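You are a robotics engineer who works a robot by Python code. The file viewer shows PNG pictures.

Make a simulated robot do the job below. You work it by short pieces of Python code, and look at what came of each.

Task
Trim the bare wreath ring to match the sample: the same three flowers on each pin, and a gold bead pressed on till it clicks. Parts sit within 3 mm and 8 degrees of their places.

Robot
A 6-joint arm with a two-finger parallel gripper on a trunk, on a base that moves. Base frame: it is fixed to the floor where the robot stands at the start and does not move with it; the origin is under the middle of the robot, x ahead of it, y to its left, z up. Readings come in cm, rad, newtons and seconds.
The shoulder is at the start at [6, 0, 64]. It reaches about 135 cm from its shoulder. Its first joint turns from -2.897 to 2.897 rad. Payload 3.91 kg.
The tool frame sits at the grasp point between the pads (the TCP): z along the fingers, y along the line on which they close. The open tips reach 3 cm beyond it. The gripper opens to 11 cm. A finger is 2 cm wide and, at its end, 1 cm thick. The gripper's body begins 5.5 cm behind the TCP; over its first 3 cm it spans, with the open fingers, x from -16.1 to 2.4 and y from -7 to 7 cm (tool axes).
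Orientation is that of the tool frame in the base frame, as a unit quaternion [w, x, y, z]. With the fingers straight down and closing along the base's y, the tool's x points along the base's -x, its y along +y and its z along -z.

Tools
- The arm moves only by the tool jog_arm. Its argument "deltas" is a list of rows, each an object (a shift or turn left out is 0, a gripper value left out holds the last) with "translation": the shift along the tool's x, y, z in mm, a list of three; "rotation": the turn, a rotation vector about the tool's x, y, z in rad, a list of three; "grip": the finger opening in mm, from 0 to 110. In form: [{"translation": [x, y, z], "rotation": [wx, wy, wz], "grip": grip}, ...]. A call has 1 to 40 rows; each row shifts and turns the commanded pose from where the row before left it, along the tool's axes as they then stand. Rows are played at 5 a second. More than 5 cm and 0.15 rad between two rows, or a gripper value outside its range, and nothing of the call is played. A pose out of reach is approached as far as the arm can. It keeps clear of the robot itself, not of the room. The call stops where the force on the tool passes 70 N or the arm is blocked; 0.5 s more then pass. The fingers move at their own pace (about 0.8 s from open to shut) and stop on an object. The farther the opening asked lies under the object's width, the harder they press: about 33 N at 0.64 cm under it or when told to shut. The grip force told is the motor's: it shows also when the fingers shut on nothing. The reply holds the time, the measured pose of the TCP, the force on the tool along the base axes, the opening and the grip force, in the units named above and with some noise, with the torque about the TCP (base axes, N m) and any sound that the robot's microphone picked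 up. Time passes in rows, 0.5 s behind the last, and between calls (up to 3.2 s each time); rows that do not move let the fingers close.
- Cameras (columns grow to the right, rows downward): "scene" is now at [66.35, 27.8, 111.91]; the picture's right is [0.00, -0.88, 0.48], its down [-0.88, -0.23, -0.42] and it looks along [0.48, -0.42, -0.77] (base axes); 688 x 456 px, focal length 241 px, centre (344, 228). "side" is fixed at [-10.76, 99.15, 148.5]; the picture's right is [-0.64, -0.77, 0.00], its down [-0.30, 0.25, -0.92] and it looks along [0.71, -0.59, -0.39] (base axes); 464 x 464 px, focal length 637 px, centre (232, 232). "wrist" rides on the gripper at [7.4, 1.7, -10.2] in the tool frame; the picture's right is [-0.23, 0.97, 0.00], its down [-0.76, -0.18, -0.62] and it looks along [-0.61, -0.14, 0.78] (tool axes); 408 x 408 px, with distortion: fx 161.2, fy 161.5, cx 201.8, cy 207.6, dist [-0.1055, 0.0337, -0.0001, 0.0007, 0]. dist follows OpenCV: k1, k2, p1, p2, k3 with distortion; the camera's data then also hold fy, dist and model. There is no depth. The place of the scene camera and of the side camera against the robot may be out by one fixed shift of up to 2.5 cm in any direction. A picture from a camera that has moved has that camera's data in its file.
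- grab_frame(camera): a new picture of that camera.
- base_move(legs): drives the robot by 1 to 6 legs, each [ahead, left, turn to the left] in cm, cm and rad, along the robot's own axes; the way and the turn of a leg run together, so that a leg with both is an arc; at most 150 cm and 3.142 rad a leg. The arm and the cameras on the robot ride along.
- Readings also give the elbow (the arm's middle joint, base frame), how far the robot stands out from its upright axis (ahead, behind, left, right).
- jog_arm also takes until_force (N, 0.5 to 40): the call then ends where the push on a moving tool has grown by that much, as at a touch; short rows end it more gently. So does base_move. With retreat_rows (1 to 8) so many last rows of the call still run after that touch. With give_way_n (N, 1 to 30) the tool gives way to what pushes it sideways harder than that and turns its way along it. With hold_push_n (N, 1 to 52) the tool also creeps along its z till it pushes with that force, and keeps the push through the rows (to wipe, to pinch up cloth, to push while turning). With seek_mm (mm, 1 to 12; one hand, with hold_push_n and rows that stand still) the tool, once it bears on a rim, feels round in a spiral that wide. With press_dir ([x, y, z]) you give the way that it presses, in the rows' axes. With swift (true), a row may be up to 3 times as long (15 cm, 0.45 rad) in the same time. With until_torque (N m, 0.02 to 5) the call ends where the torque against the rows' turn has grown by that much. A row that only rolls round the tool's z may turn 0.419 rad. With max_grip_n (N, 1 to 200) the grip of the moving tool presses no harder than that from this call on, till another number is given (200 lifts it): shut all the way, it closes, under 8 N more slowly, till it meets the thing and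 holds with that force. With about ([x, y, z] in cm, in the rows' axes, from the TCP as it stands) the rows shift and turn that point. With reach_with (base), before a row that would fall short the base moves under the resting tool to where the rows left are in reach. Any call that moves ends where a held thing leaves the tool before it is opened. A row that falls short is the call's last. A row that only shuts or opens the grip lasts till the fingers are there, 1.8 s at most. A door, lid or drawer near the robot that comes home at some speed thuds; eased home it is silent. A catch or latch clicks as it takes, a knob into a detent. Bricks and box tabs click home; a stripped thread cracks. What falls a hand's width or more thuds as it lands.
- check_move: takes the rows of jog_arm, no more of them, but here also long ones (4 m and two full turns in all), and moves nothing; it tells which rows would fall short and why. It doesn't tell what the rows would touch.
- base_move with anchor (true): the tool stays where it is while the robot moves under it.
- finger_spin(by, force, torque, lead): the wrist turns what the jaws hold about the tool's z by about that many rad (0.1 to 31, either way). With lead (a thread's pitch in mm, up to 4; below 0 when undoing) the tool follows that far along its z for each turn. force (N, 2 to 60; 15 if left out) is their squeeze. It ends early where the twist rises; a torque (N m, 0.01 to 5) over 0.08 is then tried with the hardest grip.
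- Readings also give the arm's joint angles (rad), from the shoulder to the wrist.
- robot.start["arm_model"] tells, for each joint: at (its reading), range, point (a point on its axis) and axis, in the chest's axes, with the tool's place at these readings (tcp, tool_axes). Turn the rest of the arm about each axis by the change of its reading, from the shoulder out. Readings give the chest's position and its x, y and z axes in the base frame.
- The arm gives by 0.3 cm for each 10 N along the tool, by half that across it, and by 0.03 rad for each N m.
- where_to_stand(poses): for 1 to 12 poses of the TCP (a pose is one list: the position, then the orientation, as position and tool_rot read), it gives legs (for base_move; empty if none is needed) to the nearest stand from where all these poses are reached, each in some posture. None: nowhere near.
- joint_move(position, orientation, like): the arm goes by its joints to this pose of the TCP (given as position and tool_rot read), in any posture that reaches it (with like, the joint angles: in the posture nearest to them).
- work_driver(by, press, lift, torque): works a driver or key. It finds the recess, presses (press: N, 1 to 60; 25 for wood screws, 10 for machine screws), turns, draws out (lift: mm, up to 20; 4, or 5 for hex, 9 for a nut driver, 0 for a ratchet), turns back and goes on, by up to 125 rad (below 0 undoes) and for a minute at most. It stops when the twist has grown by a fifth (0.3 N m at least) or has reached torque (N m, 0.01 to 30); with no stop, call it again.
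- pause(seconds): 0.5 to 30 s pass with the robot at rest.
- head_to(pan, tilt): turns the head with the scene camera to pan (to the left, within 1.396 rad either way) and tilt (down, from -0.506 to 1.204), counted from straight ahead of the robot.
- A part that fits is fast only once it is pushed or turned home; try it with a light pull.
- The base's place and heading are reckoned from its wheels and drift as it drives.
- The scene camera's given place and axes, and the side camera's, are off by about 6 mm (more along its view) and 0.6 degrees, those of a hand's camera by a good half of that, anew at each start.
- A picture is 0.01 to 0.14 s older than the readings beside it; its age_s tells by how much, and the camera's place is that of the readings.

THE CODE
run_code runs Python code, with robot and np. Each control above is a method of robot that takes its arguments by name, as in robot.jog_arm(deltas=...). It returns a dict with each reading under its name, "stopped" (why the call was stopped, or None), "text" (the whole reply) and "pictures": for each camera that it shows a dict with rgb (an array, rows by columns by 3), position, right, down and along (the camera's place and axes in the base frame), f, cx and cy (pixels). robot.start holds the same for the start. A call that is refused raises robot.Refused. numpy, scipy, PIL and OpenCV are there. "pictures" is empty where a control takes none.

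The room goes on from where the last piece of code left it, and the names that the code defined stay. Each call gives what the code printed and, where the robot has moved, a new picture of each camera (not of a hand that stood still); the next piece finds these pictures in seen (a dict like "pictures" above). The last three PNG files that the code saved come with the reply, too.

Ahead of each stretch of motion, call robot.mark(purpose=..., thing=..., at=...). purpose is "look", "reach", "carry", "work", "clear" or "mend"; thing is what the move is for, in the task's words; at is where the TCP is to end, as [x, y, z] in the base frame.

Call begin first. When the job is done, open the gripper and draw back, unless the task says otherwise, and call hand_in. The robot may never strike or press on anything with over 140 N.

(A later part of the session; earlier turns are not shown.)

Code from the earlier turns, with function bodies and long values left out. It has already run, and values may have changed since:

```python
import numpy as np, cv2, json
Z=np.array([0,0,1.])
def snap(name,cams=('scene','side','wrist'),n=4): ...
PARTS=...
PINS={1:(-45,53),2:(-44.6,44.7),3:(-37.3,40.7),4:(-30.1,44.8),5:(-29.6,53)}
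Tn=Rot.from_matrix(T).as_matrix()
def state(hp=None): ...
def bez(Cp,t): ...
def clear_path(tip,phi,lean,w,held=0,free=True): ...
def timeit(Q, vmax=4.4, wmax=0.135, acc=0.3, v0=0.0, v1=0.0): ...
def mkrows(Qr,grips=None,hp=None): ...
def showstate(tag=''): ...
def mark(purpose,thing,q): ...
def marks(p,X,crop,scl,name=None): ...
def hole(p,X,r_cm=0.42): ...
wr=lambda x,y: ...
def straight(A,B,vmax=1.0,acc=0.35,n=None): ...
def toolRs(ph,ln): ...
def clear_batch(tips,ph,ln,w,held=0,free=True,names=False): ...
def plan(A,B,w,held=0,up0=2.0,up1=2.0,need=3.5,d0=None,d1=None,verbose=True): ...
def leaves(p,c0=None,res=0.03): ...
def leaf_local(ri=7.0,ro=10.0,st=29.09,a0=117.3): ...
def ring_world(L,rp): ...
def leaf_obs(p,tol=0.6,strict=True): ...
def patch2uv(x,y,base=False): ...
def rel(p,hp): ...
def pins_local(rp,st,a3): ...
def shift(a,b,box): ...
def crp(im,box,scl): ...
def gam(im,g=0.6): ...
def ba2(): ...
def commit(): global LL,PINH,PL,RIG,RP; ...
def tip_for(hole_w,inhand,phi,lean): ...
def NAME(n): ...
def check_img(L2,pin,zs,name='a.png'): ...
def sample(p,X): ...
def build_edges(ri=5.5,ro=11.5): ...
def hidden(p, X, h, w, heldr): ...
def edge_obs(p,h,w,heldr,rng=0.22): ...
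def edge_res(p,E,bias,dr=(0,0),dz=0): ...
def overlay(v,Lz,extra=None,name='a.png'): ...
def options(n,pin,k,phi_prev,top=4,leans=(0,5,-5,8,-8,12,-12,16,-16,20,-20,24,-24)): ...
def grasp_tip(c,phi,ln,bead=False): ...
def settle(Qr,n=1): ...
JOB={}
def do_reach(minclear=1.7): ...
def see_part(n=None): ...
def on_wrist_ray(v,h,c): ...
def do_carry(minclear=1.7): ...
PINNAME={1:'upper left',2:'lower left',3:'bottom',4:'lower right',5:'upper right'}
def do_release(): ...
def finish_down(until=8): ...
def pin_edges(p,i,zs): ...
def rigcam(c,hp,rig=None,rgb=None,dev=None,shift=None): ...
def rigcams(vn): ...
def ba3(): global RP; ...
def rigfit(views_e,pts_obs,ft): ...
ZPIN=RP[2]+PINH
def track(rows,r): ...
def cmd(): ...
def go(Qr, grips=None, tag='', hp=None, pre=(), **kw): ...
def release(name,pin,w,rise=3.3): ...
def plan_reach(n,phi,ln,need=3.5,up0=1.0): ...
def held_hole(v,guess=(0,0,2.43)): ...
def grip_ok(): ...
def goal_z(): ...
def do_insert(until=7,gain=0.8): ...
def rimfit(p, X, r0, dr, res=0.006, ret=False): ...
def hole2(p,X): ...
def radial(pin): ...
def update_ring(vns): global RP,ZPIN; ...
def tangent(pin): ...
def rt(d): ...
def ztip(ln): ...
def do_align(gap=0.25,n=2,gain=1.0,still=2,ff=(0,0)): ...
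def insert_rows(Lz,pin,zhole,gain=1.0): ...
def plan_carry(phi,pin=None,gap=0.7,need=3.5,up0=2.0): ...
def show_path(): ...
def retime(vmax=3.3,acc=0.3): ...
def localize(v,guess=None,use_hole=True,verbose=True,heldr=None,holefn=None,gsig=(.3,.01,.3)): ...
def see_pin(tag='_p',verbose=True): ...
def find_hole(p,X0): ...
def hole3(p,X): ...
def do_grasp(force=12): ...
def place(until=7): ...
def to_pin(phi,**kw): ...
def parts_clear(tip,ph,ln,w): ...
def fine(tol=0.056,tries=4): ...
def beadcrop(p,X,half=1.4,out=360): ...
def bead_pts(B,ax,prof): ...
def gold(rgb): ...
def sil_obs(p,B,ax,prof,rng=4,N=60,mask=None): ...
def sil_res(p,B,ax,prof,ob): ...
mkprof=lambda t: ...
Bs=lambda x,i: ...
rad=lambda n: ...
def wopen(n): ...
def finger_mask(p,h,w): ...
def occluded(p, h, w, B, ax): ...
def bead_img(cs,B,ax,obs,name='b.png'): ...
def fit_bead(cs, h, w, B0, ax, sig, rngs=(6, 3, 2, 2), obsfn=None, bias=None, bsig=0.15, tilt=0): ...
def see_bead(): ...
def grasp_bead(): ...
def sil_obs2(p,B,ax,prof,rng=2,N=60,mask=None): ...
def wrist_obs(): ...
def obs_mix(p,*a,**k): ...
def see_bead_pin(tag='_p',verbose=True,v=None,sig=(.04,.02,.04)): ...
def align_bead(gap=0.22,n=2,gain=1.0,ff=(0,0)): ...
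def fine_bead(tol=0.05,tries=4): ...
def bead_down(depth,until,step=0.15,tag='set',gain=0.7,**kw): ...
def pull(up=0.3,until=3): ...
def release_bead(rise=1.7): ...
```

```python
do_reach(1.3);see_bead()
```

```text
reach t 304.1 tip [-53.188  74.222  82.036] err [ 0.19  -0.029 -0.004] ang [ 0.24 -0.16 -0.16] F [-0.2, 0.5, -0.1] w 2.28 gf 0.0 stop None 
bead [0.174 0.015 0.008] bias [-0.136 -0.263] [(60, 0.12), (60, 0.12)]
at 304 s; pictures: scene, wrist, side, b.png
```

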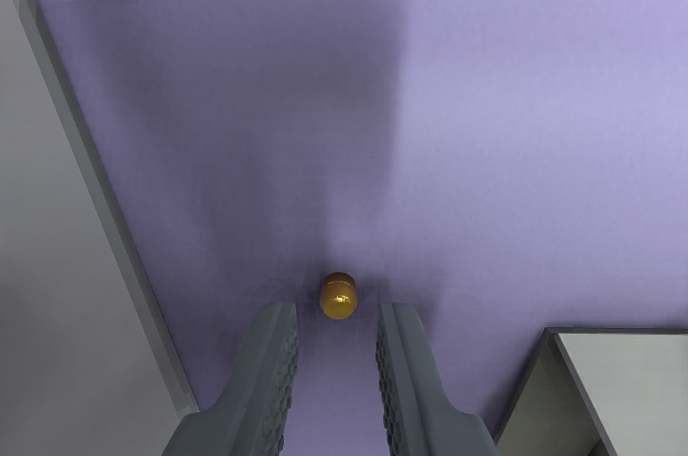

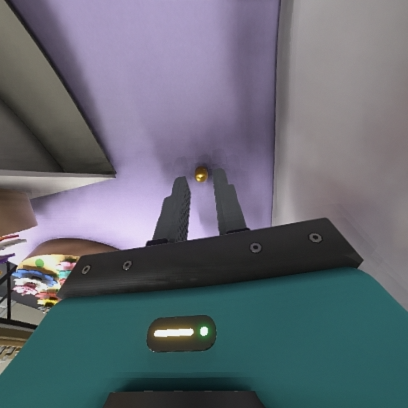

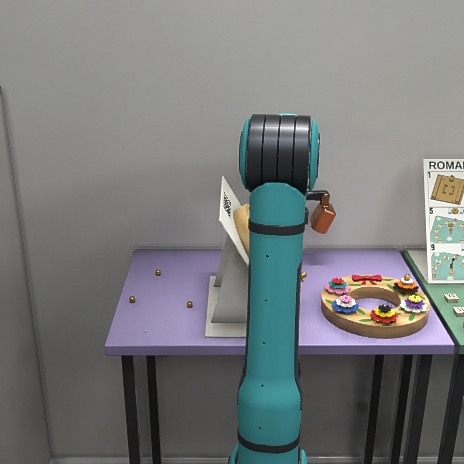

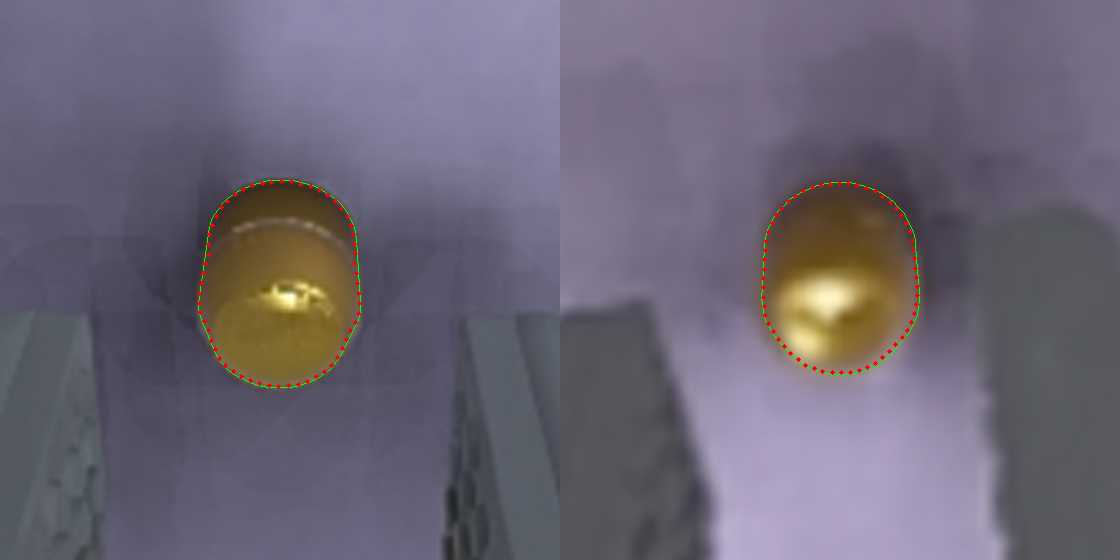

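```python
grasp_bead();wrist_obs();grip_ok()
for ph in (-90,-75,-60,-45): print(ph,parts_clear(np.array([*PINS[1],85.9]),np.radians(ph),0,2.3))
plan_carry(-75);show_path()
```

```text
grasp t 305.8 tip [-53.247  74.171  80.407] err [-0.043 -0.095  0.068] ang [-0.46  0.11 -0.32] F [-0.1, 0.1, -0.1] w 1.18 gf 33.0 stop None {'mean force': [0.04, 0.34, 0.26]}
in hand [0.013 0.003 2.593] expected [-0.001 -0.02   2.55 ] bottom z 79.994489391353 bias [-0.067 -0.12 ] [(33, 0.12), (26, 0.11)] w 1.18
-90 {}
-75 {}
-60 {}
-45 {}
plan: L 29 ends 1.6 4.9 min 1.6 body-wall at 0 mid 4.3 all 1.6 body-wall top 93.0
14 rows; every row is in reach
[-53.3  74.2  81.1] [-90.  -0.] 1.6 body-wall
[-53.3  74.2  82.9] [-90.  -0.] 1.6 body-wall
[-52.7  72.9  85.6] [-90.  -0.] 2.8 body-wall
[-51.6  70.4  88.5] [-87.  -0.] 5.1 body-sflow
[-50.2  67.2  90.8] [-84.  -0.] 4.9 fing-sflow
[-48.7  63.6  92.3] [-81.  -0.] 4.4 fing-sflow
[-47.   59.9  93. ] [-78.  -0.] 5.5 fing-sflow
[-45.5  56.5  92.4] [-76.  -0.] 6.4 fing-sflow
[-44.6  54.3  90.7] [-75.  -0.] 6.7 fing-sflow
[-44.3  53.5  88.8] [-75.   0.] 6.1 fing-sflow
[-44.3  53.5  87.5] [-75.   0.] 5.8 wcam-sflow
[-44.3  53.5  87. ] [-75.   0.] 5.6 wcam-sflow
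[-44.3  53.5  87. ] [-75.   0.] 5.6 wcam-sflow
[-44.3  53.5  87. ] [-75.   0.] 5.6 wcam-sflow
at 306 s; pictures: scene, wrist, side, g.png, b.png
```

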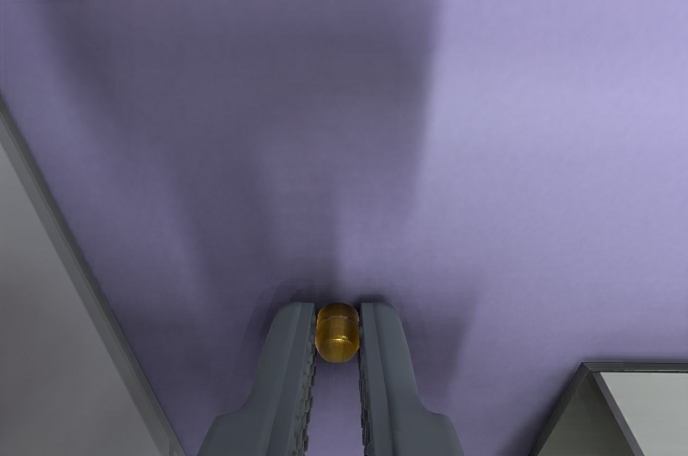

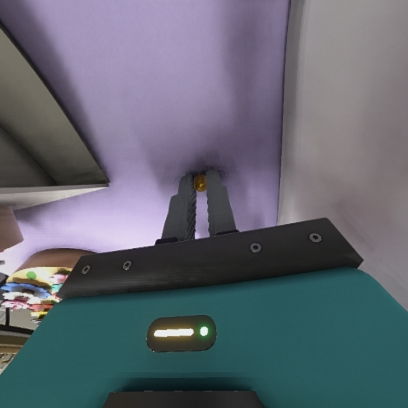

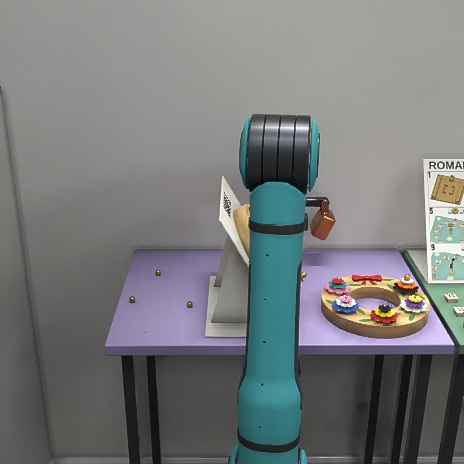

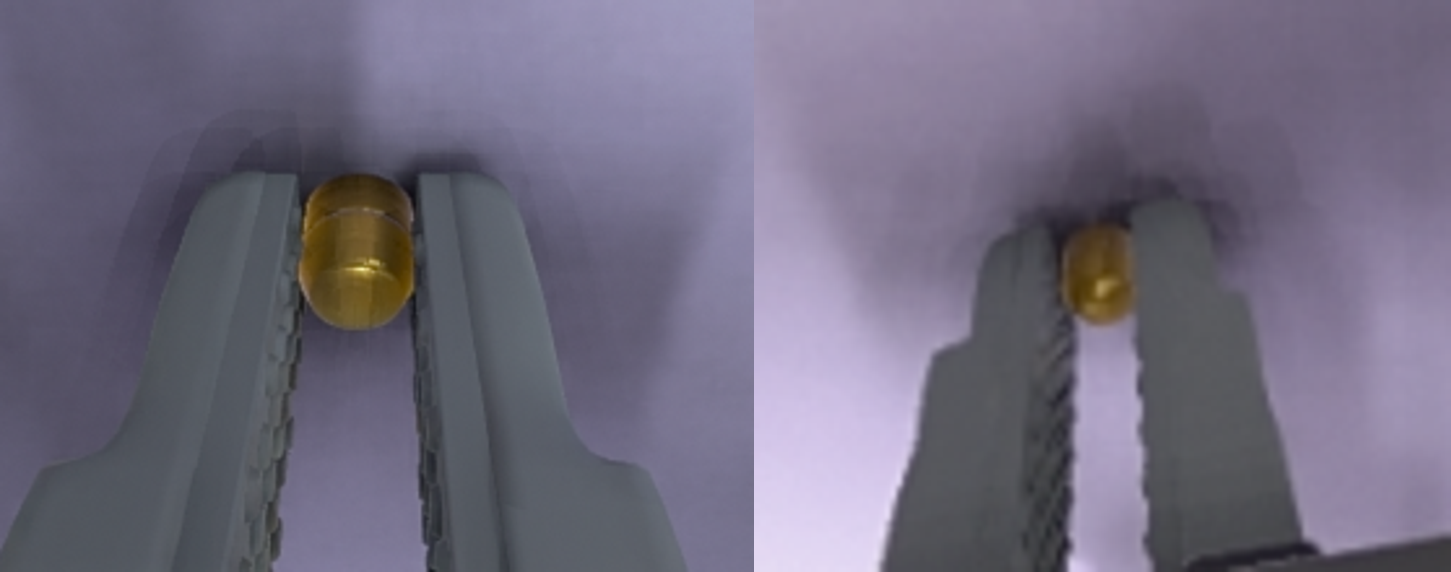

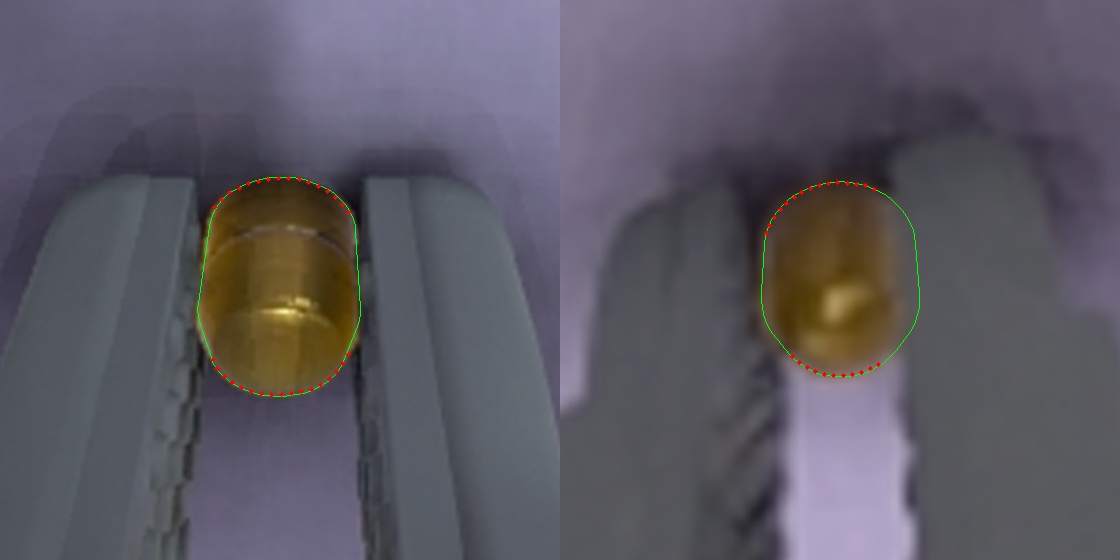

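```python
do_carry(1.3);see_bead_pin();align_bead(gap=0.25,ff=(0.015,0.02));print(fine_bead(0.06,3))
```

```text
carry t 308.7 tip [-44.43   53.57   87.011] err [-0.177  0.025  0.04 ] ang [ 0.13 -0.03 -0.11] F [-0.5, 0.4, -0.2] w 1.18 gf 32.6 stop None {'mean force': [-0.66, -0.45, -0.13]}
loc: d [-0.061 -0.024 -0.143] mrad [ 2.1 -1.5  0.5] dev [-0.001 -0.01  -0.002] in hand [ 0.013 -0.02   2.593] fit [(172, 0.41), (108, 0.63)]
bead-pin [-0.352 -0.015  0.59 ] shift in hand [-0.005  0.014  0.007] bias [-0.553 -0.055] [(31, 0.33), (26, 0.05)] tilt [0.111 0.225]
align t 309.6 tip [-43.946  53.655  86.657] err [0.177 0.089 0.129] ang [-0.07 -0.12 -0.14] F [0.1, -0.6, -0.4] w 1.18 gf 33.0 stop None {'mean force': [-0.15, -0.05, -0.55]}
bead-pin [0.107 0.03  0.367] shift in hand [-0.008  0.012  0.012] bias [-0.528 -0.055] [(31, 0.3), (26, 0.05)] tilt [0.141 0.196]
align t 310.3 tip [-43.992  53.632  86.523] err [0.126 0.062 0.02 ] ang [-0.04 -0.12 -0.18] F [0.0, 0.2, -0.3] w 1.18 gf 32.8 stop None {'mean force': [-0.1, -0.21, 0.28]}
bead-pin [0.115 0.038 0.259] shift in hand [-0.009  0.013  0.014] bias [-0.532 -0.058] [(32, 0.29), (26, 0.05)] tilt [0.093 0.182]
align t 311.0 tip [-44.213  53.659  86.493] err [-0.095  0.088 -0.012] ang [-0.12 -0.01 -0.25] F [0.1, 0.5, 0.5] w 1.18 gf 32.8 stop None {'mean force': [0.14, -0.12, -0.22]}
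bead-pin [-0.068 -0.014  0.171] shift in hand [-0.012  0.009  0.018] bias [-0.515 -0.054] [(33, 0.33), (26, 0.06)] tilt [0.092 0.16 ]
align t 311.7 tip [-44.067  53.711  86.553] err [0.109 0.152 0.093] ang [-0.08 -0.06 -0.16] F [0.3, -0.3, -0.1] w 1.18 gf 32.7 stop None {'mean force': [-0.12, 0.0, -0.16]}
bead-pin [0.04  0.015 0.164] shift in hand [-0.008  0.013  0.013] bias [-0.472 -0.057] [(33, 0.34), (26, 0.05)] tilt [0.137 0.193]
True
at 312 s; pictures: scene, wrist, side, b.png, a.png
```

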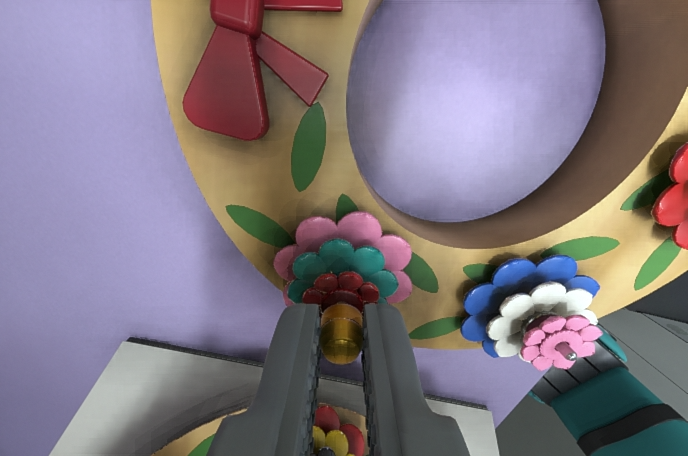

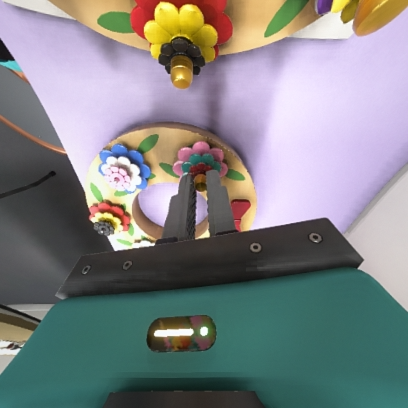

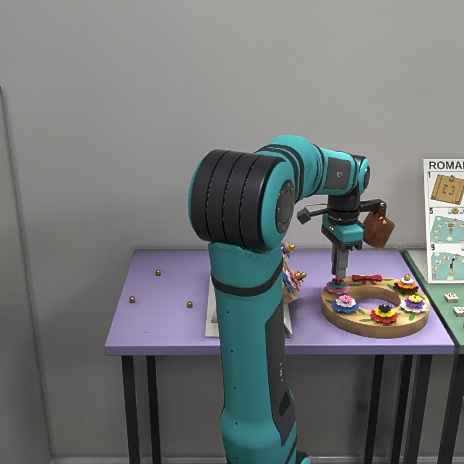

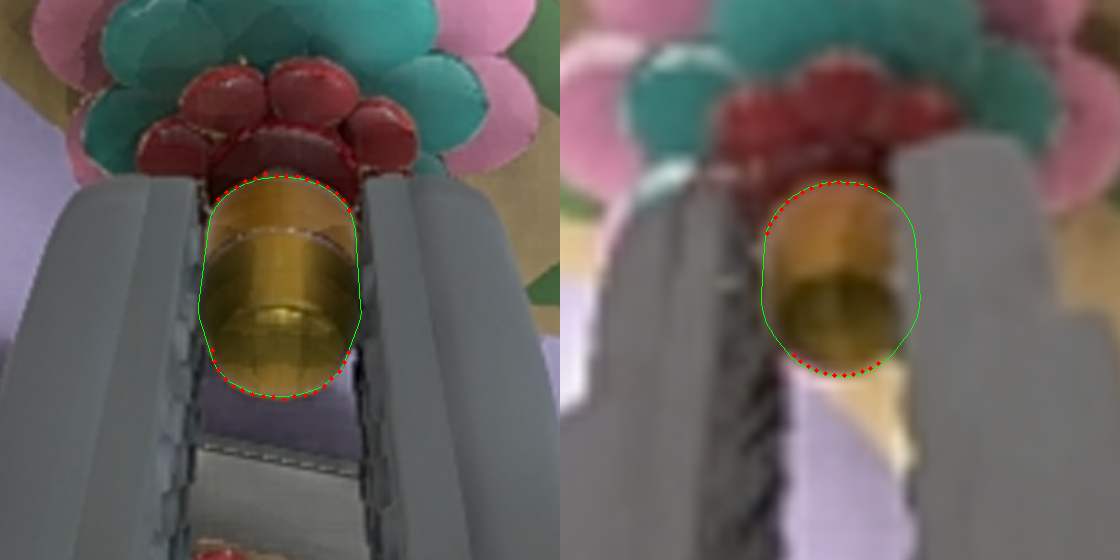

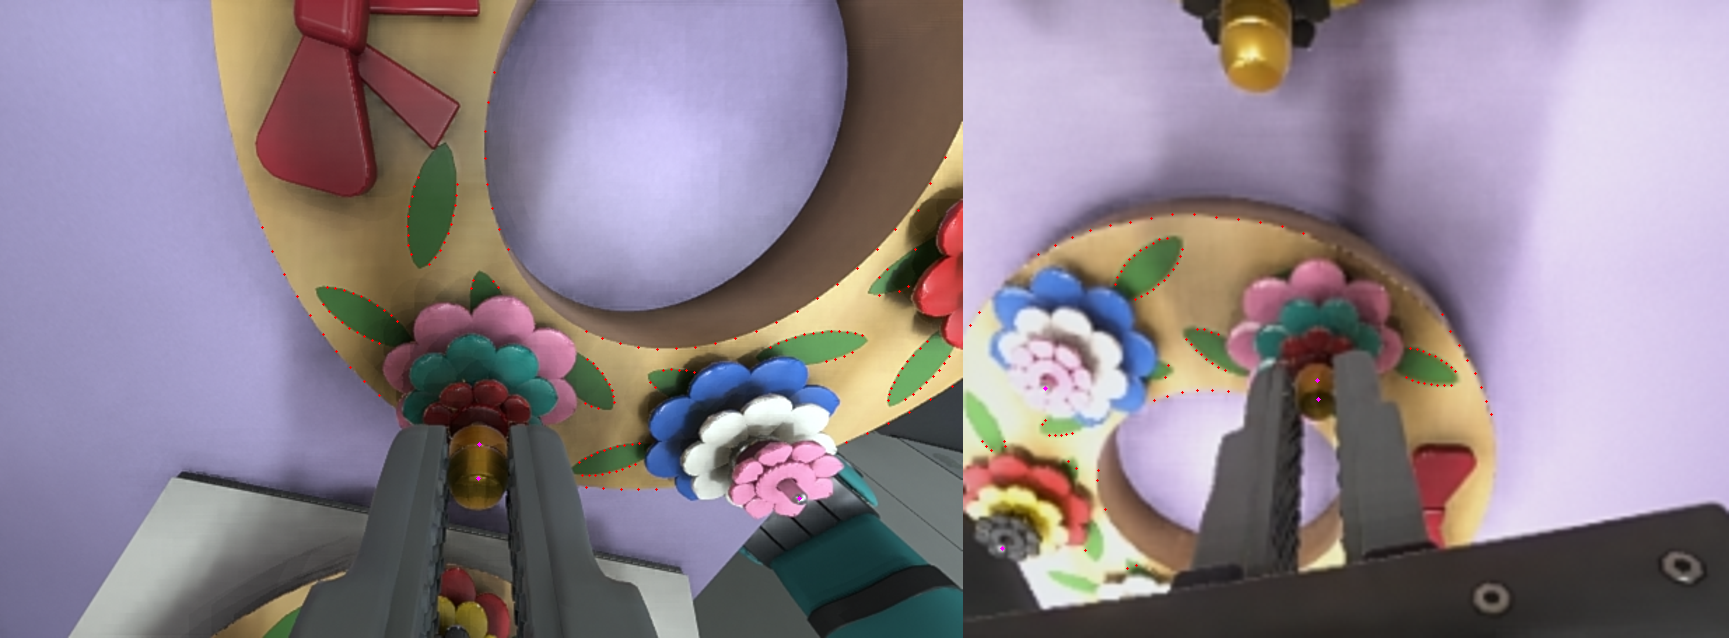

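```python
def press_bead(until=10):
    r=bead_down(JOB['off'][2]+0.355+0.5,until,tag='press');see_bead_pin('_i',False,sig=(.05,.02,.1));ok=bool(r.get('heard')) and JOB['off'][2]<-0.28
    if ok:
        z0=JOB['off'][2];r2=pull();ok=JOB['off'][2]-z0<0.06 and r2['stopped'] is not None
    print('home and fast:',ok);return ok
def bead_down(depth,until,step=0.15,tag='set',gain=0.7,**kw):
    Lz=JOB['Lz'];A=state(Lz['h']);e=-JOB['off'][:2]*gain*(np.linalg.norm(JOB['off'][:2])>0.02);n=int(np.ceil(depth/step))
    Qr=np.array([[*(A[0][:2]+e),A[0][2]-depth*(i+1)/n,A[1],A[2]] for i in range(n)]);Qr=settle(Qr,1);end=Qr[-1].copy();end[2]=A[0][2]-JOB['off'][2]-0.355
    mark('work','gold bead on the %s pin'%PINNAME[JOB['pin']],end);return go(Qr,None,tag,hp=Lz['h'],until_force=until,**kw)
ok=press_bead()
```

```text
press t 313.7 tip [-44.291  53.448  85.866] err [-0.152 -0.118  0.437] ang [-0.   -0.12 -0.07] F [0.2, 0.1, -0.4] w 1.18 gf 32.4 stop stopped in row 7: the force on the tool changed by as much as was asked; the commanded pose now lies on the row's line, as far along as the tool got {'heard': 'snap'}
bead-pin [-0.002 -0.017 -0.358] shift in hand [-0.007  0.01   0.013] bias [-0.426 -0.051] [(32, 0.53), (26, 0.06)] tilt [0.046 0.221]
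pull t 315.0 tip [-44.245  53.496  85.868] err [ 0.046  0.047 -0.299] ang [ 0.08 -0.03 -0.17] F [0.7, -1.1, -1.1] w 1.18 gf 33.2 stop stopped in row 4: the force on the tool changed by as much as was asked; the commanded pose now lies on the row's line, as far along as the tool got 
loc: d [0.096 0.047 0.061] mrad [ 0.4 -1.5 -0.1] dev [-0.001 -0.01  -0.002] in hand [ 0.013 -0.02   2.593] fit [(160, 0.33), (110, 0.6)]
bead-pin [-0.002 -0.016 -0.357] shift in hand [-0.007  0.011  0.014] bias [-0.35  -0.052] [(32, 0.42), (26, 0.06)] tilt [0.063 0.098]
bead rose against the ring 0.0016369164446814466 hand rose 0.0013356447405215022
home and fast: True
at 315 s; pictures: scene, wrist, side, b.png, a.png
```

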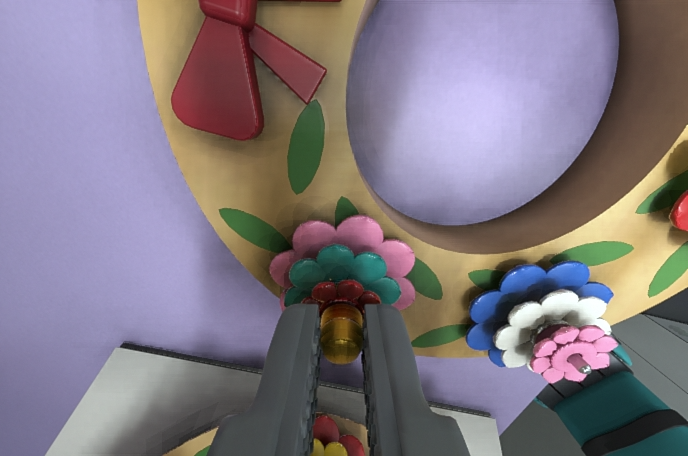

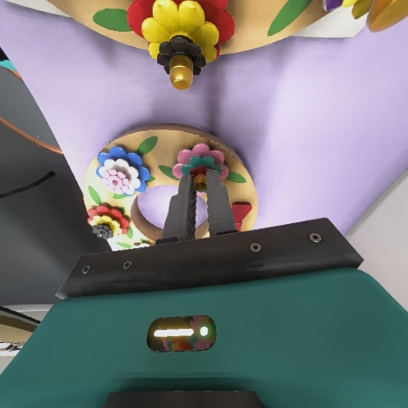

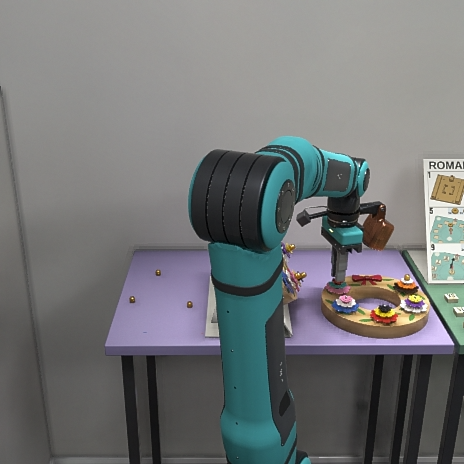

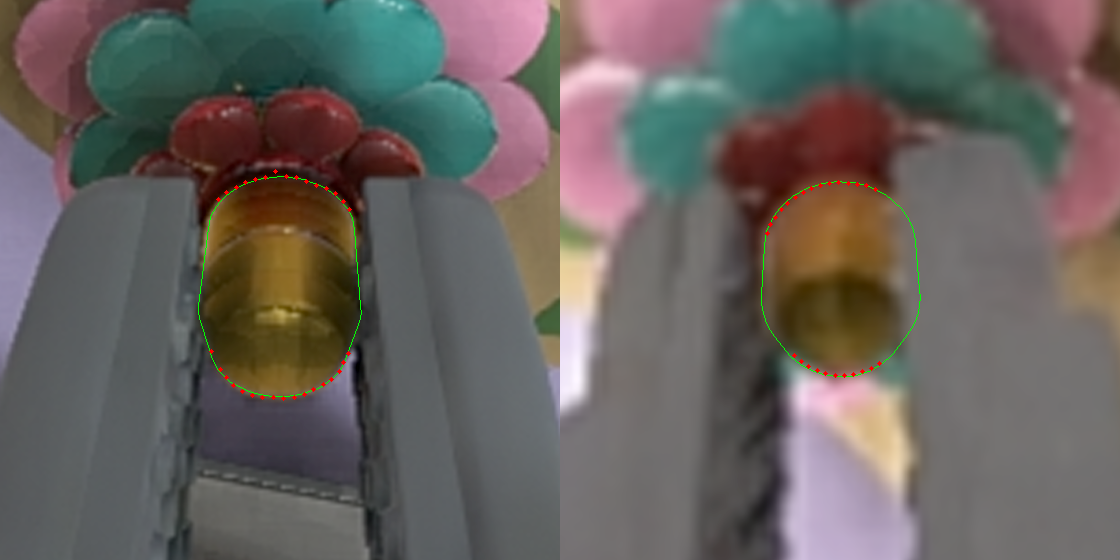

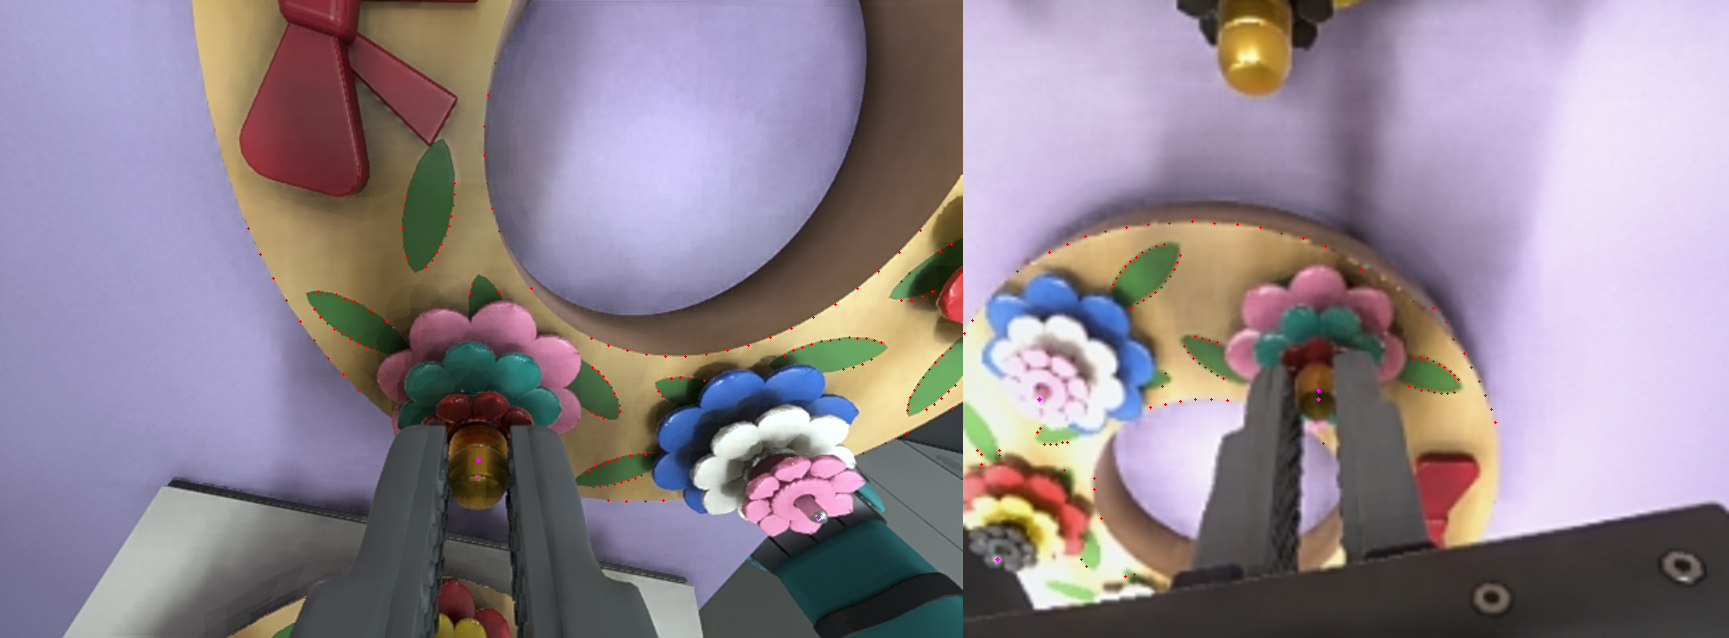

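```python
release_bead()
for n,pin in (('bead1',2),('bead2',2),('bead2',3),('bead1',3)): print(n,pin,options(n,pin,3,state()[1],3))
```

```text
release t 316.4 tip [-44.376  53.672  87.667] err [-0.131  0.181  0.099] ang [-0.   -0.1  -0.19] F [-0.4, 0.1, 0.0] w 2.28 gf 0.1 stop None 
bead on pin [-0.001 -0.016 -0.379] [(60, 0.46), (60, 0.43)]
bead1 2 [(0.0, -75.0, 0.0, -75.0, 5.2, 'head-wedge', 3.5), (0.21, -90.0, 0.0, -90.0, 5.2, 'fore-board', 3.9), (0.21, -75.0, 0.0, -90.0, 5.2, 'head-wedge', 3.9)]
bead2 2 [(0.0, -75.0, 0.0, -75.0, 5.9, 'fore-board', 3.5), (0.21, -90.0, 0.0, -90.0, 5.9, 'fore-board', 3.9), (0.21, -75.0, 0.0, -90.0, 5.9, 'fore-board', 3.9)]
bead2 3 [(0.0, -75.0, 0.0, -75.0, 5.9, 'fore-board', 6.3), (0.21, -90.0, 0.0, -90.0, 5.9, 'fore-board', 6.3), (0.21, -75.0, 0.0, -90.0, 5.9, 'fore-board', 6.3)]
bead1 3 [(0.0, -75.0, 0.0, -75.0, 5.2, 'head-wedge', 6.3), (0.21, -90.0, 0.0, -90.0, 5.2, 'fore-board', 6.3), (0.21, -75.0, 0.0, -90.0, 5.2, 'head-wedge', 6.3)]
at 316 s; pictures: scene, wrist, side, b.png
```

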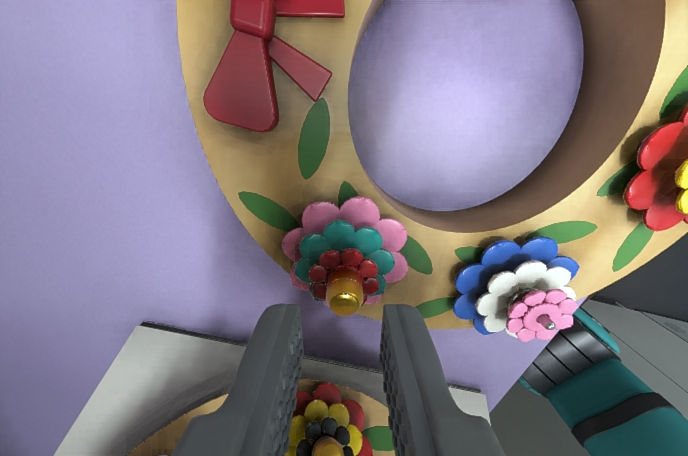

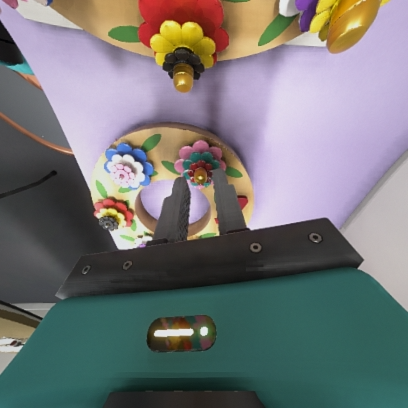

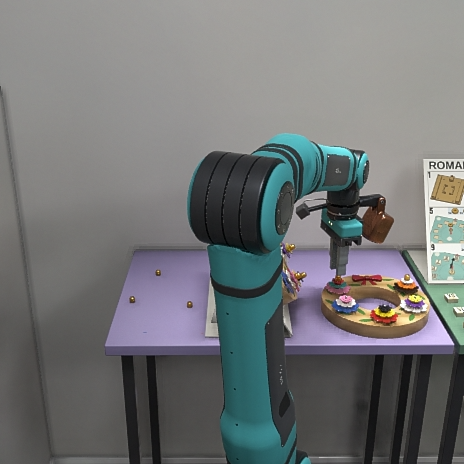

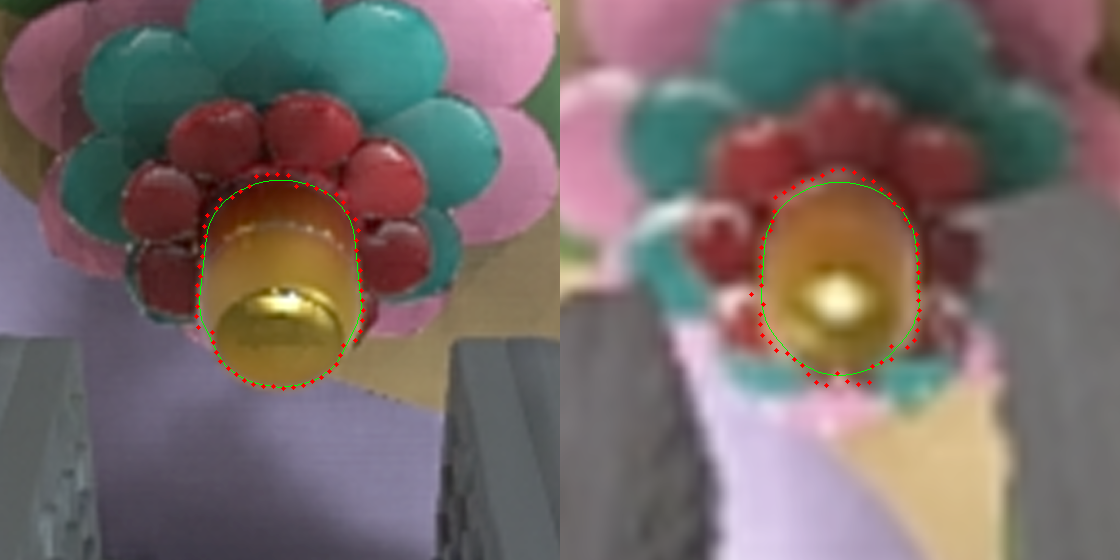

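```python
for ph in (-60,-45,-30): print(ph,parts_clear(grasp_tip(PARTS['bead1'],np.radians(ph),0,True),np.radians(ph),0,2.3))
plan_reach('bead1',-48,0);show_path();do_reach(2.6);see_bead()
```

```text
-60 {}
-45 {}
-30 {'head-wall': 3.0}
plan: L 70 ends 4.2 4.2 min 3.4 head-board at 52 mid 3.4 all 3.4 head-board top 109.6
23 rows; every row is in reach
[-44.3  53.6  88.4] [-75.  -0.] 5.9 fing-sflow
[-44.6  53.7  90.4] [-75.  -0.] 6.4 fing-sflow
[-45.9  54.1  93.3] [-74.  -0.] 6.8 fing-sflow
[-48.2  54.9  96.7] [-73.  -0.] 6.6 fing-sflow
[-50.8  55.8  99.9] [-72.  -0.] 5.5 fing-sflow
[-53.8  56.8 102.7] [-70.  -0.] 4.4 fing-sflow
[-57.1  57.9 105.2] [-68.  -0.] 5.6 fing-sflow
[-60.6  59.  107.3] [-65.  -0.] 5.6 fing-sring
[-64.3  60.2 108.9] [-63.  -0.] 4.8 fing-board
[-68.3  61.4 109.6] [-60.  -0.] 3.8 fing-board
[-72.3  62.7 109.1] [-58.  -0.] 3.4 fing-board
[-76.   63.8 107.4] [-55.  -0.] 4.0 fing-board
[-79.   64.8 104.6] [-53.  -0.] 5.3 head-board
[-81.3  65.6 101.2] [-51.  -0.] 3.4 head-board
[-83.1  66.2  97.3] [-50.  -0.] 4.5 head-board
[-84.3  66.7  93.3] [-49.  -0.] 4.8 head-wall
[-85.1  67.   89.4] [-48.  -0.] 4.4 head-wall
[-85.4  67.1  86.3] [-48.   0.] 4.3 head-wall
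[-85.5  67.2  84. ] [-48.   0.] 4.2 head-wall
[-85.5  67.2  82.6] [-48.   0.] 4.2 head-wall
[-85.5  67.2  82. ] [-48.   0.] 4.2 head-wall
[-85.5  67.2  82. ] [-48.   0.] 4.2 head-wall
[-85.5  67.2  82. ] [-48.   0.] 4.2 head-wall
reach t 321.1 tip [-85.286  67.434  82.019] err [ 0.249  0.265 -0.021] ang [ 0.01 -0.23 -0.02] F [0.7, 0.6, 0.0] w 2.28 gf 0.0 stop None {'mean force': [0.28, -0.16, -0.3]}
bead [ 0.097  0.086 -0.016] bias [-0.116 -0.28 ] [(60, 0.11), (60, 0.12)]
at 321 s; pictures: scene, wrist, side, b.png
```

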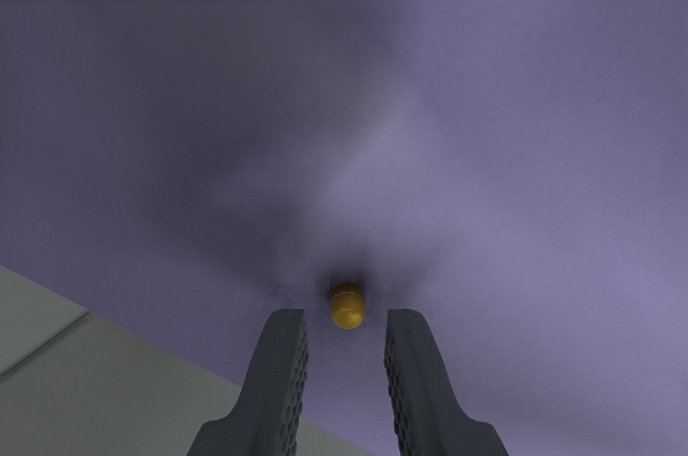

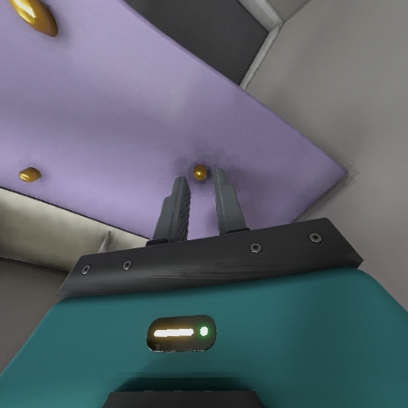

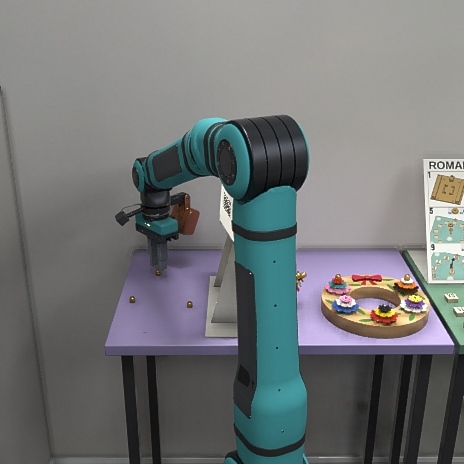

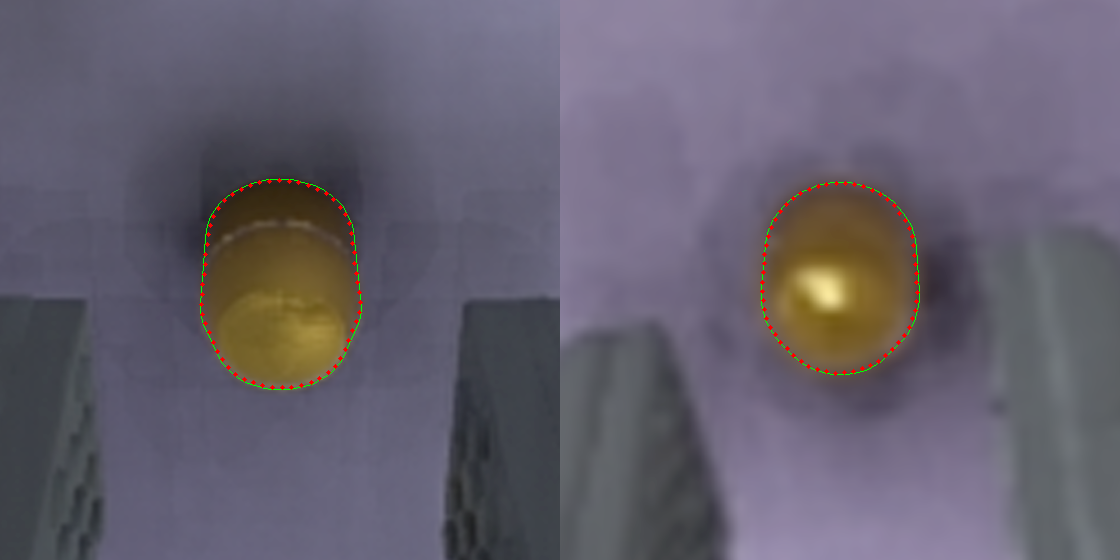

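```python
def bead_to_pin(phi,minclear=2.0):
    grasp_bead();wrist_obs();grip_ok();plan_carry(phi);do_carry(minclear);see_bead_pin();align_bead(gap=0.22,gain=0.9,ff=(0.01,0.01));print(fine_bead(0.065,3))
print(parts_clear(np.array([*PINS[2],85.9]),np.radians(-25),0,2.3));bead_to_pin(-25)
```

```text
{}
grasp t 322.8 tip [-85.629  67.102  80.246] err [-0.193 -0.154 -0.075] ang [0.03 0.12 0.06] F [0.0, 0.8, 1.1] w 1.15 gf 33.5 stop None {'mean force': [-0.03, -0.05, -0.47]}
in hand [-0.196 -0.004  2.559] expected [-0.001 -0.02   2.55 ] bottom z 79.86698620900009 bias [-0.038 -0.11 ] [(31, 0.07), (23, 0.11)] w 1.15
plan: L 74 ends 3.2 4.9 min 3.2 fing-table at 0 mid 3.4 all 3.4 head-board top 109.5
24 rows; every row is in reach
carry t 328.2 tip [-44.197  45.002  87.044] err [-0.284 -0.132  0.107] ang [ 0.03 -0.16 -0.24] F [0.0, -0.4, 0.3] w 1.15 gf 32.9 stop None {'mean force': [-0.07, 0.07, -0.2]}
loc: d [ 0.167 -0.054  0.043] mrad [-0.6  0.1  1.6] dev [ 0.006  0.002 -0.001] in hand [-0.196 -0.02   2.559] fit [(163, 0.42), (110, 0.71)]
bead-pin [-0.227 -0.183  0.86 ] shift in hand [ 0.005  0.01  -0.009] bias [-0.148 -0.031] [(29, 0.22), (23, 0.05)] tilt [ 0.219 -0.192]
align t 329.1 tip [-43.95   45.218  86.504] err [-0.139  0.101  0.057] ang [-0.16 -0.05 -0.24] F [0.4, -0.2, -0.4] w 1.15 gf 33.1 stop None {'mean force': [-0.09, 0.38, 0.2]}
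bead-pin [0.054 0.027 0.23 ] shift in hand [-0.007  0.004  0.006] bias [-0.499 -0.036] [(29, 0.41), (23, 0.06)] tilt [ 0.214 -0.177]
True
at 329 s; pictures: scene, wrist, side, g.png, b.png, a.png
```

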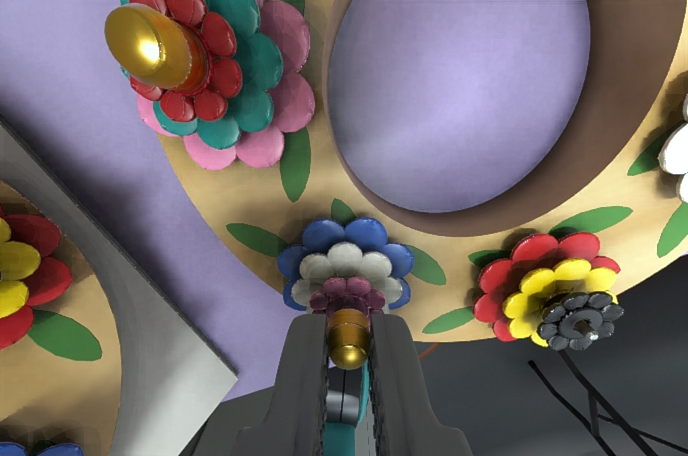

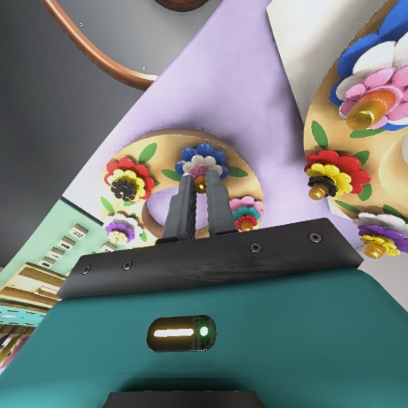

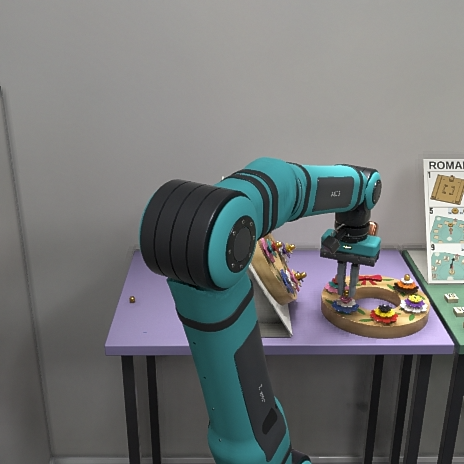

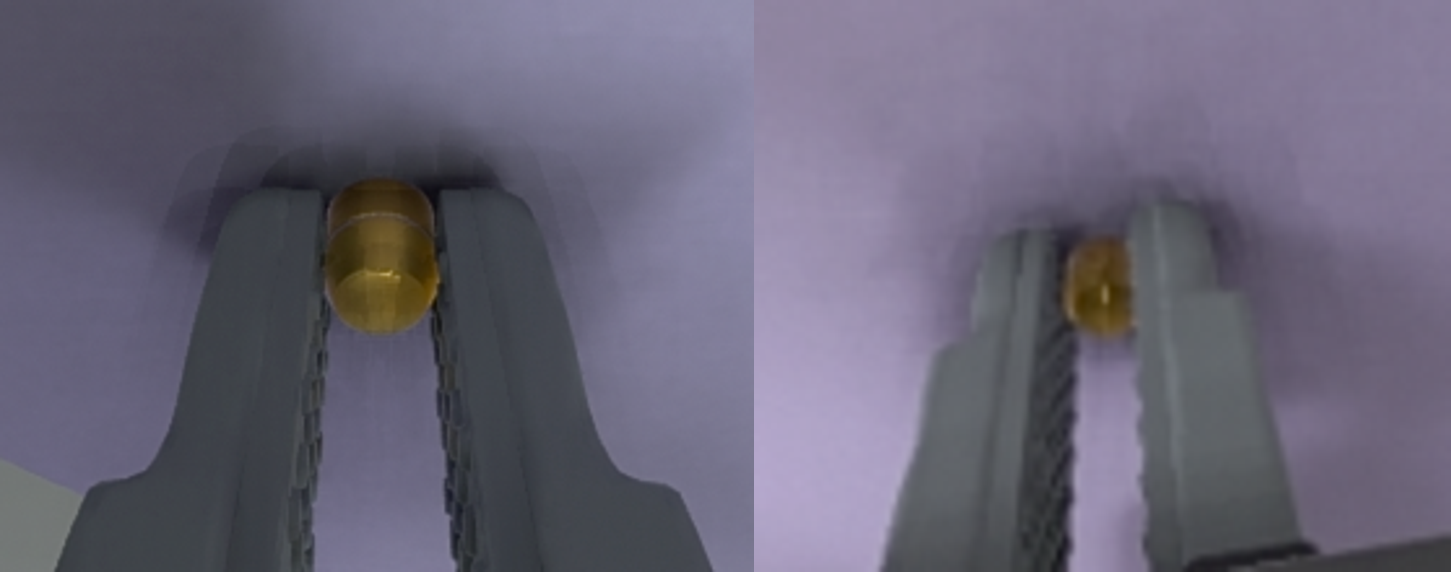

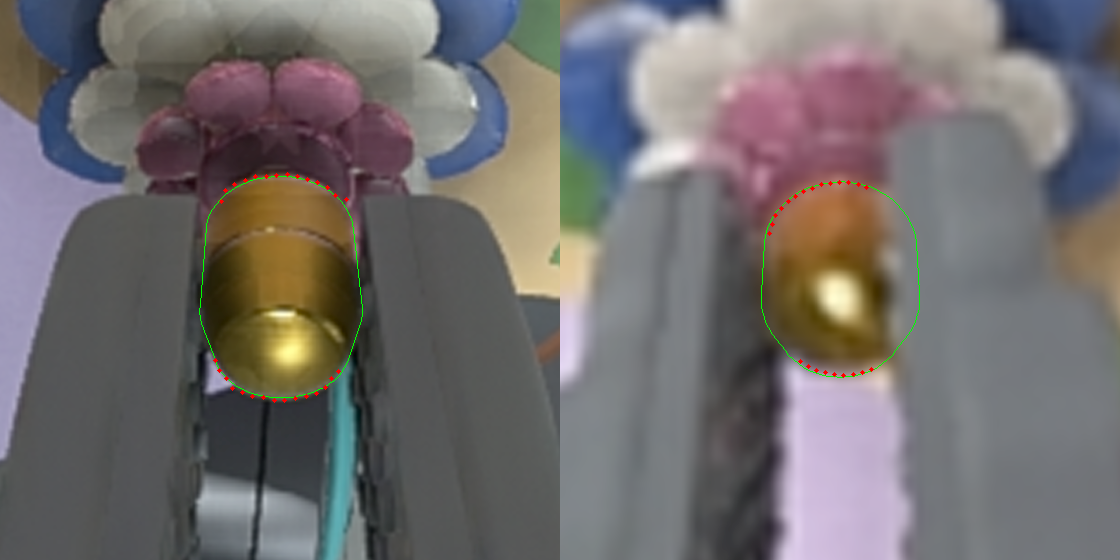

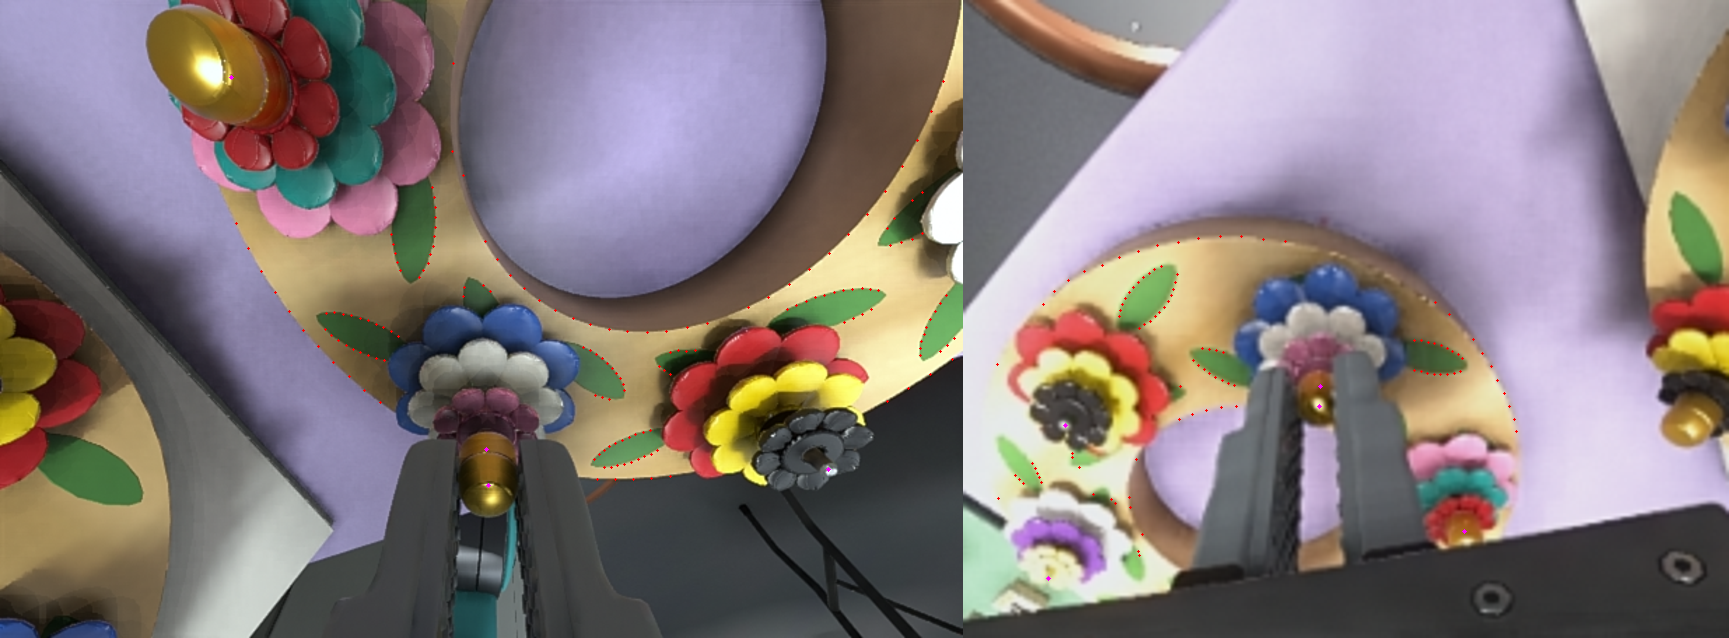

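```python
ok=press_bead()
if ok: release_bead()
```

```text
press t 331.0 tip [-43.816  45.195  85.896] err [-0.019  0.063  0.507] ang [ 0.04  0.   -0.29] F [0.2, 2.3, -0.7] w 1.15 gf 32.8 stop stopped in row 7: the force on the tool changed by as much as was asked; the commanded pose now lies on the row's line, as far along as the tool got {'heard': 'snap'}
bead-pin [ 0.019 -0.002 -0.344] shift in hand [-0.003  0.005  0.001] bias [-0.44  -0.032] [(29, 0.25), (23, 0.07)] tilt [ 0.269 -0.135]
pull t 332.2 tip [-43.703  45.066  85.921] err [ 0.106 -0.118 -0.274] ang [ 0.09 -0.14 -0.19] F [0.4, 1.6, -1.4] w 1.15 gf 33.4 stop stopped in row 3: the force on the tool changed by as much as was asked; the commanded pose now lies on the row's line, as far along as the tool got 
loc: d [-0.082  0.063 -0.02 ] mrad [ 1.7 -0.2 -5.1] dev [ 0.001  0.005 -0.   ] in hand [-0.196 -0.02   2.559] fit [(151, 0.4), (100, 0.7)]
bead-pin [ 0.019  0.005 -0.344] shift in hand [-0.006  0.01   0.007] bias [-0.369 -0.049] [(30, 0.31), (23, 0.04)] tilt [ 0.266 -0.14 ]
bead rose against the ring 0.0005253137374268135 hand rose 0.02573057606917928
home and fast: True
release t 333.5 tip [-43.716  45.199  87.587] err [-0.015  0.14  -0.035] ang [ 0.05 -0.15 -0.1 ] F [0.2, 0.0, 0.5] w 2.27 gf 0.0 stop None 
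bead on pin [ 0.008 -0.006 -0.371] [(60, 0.49), (60, 0.31)]
at 334 s; pictures: scene, wrist, side, a.png, b.png
```

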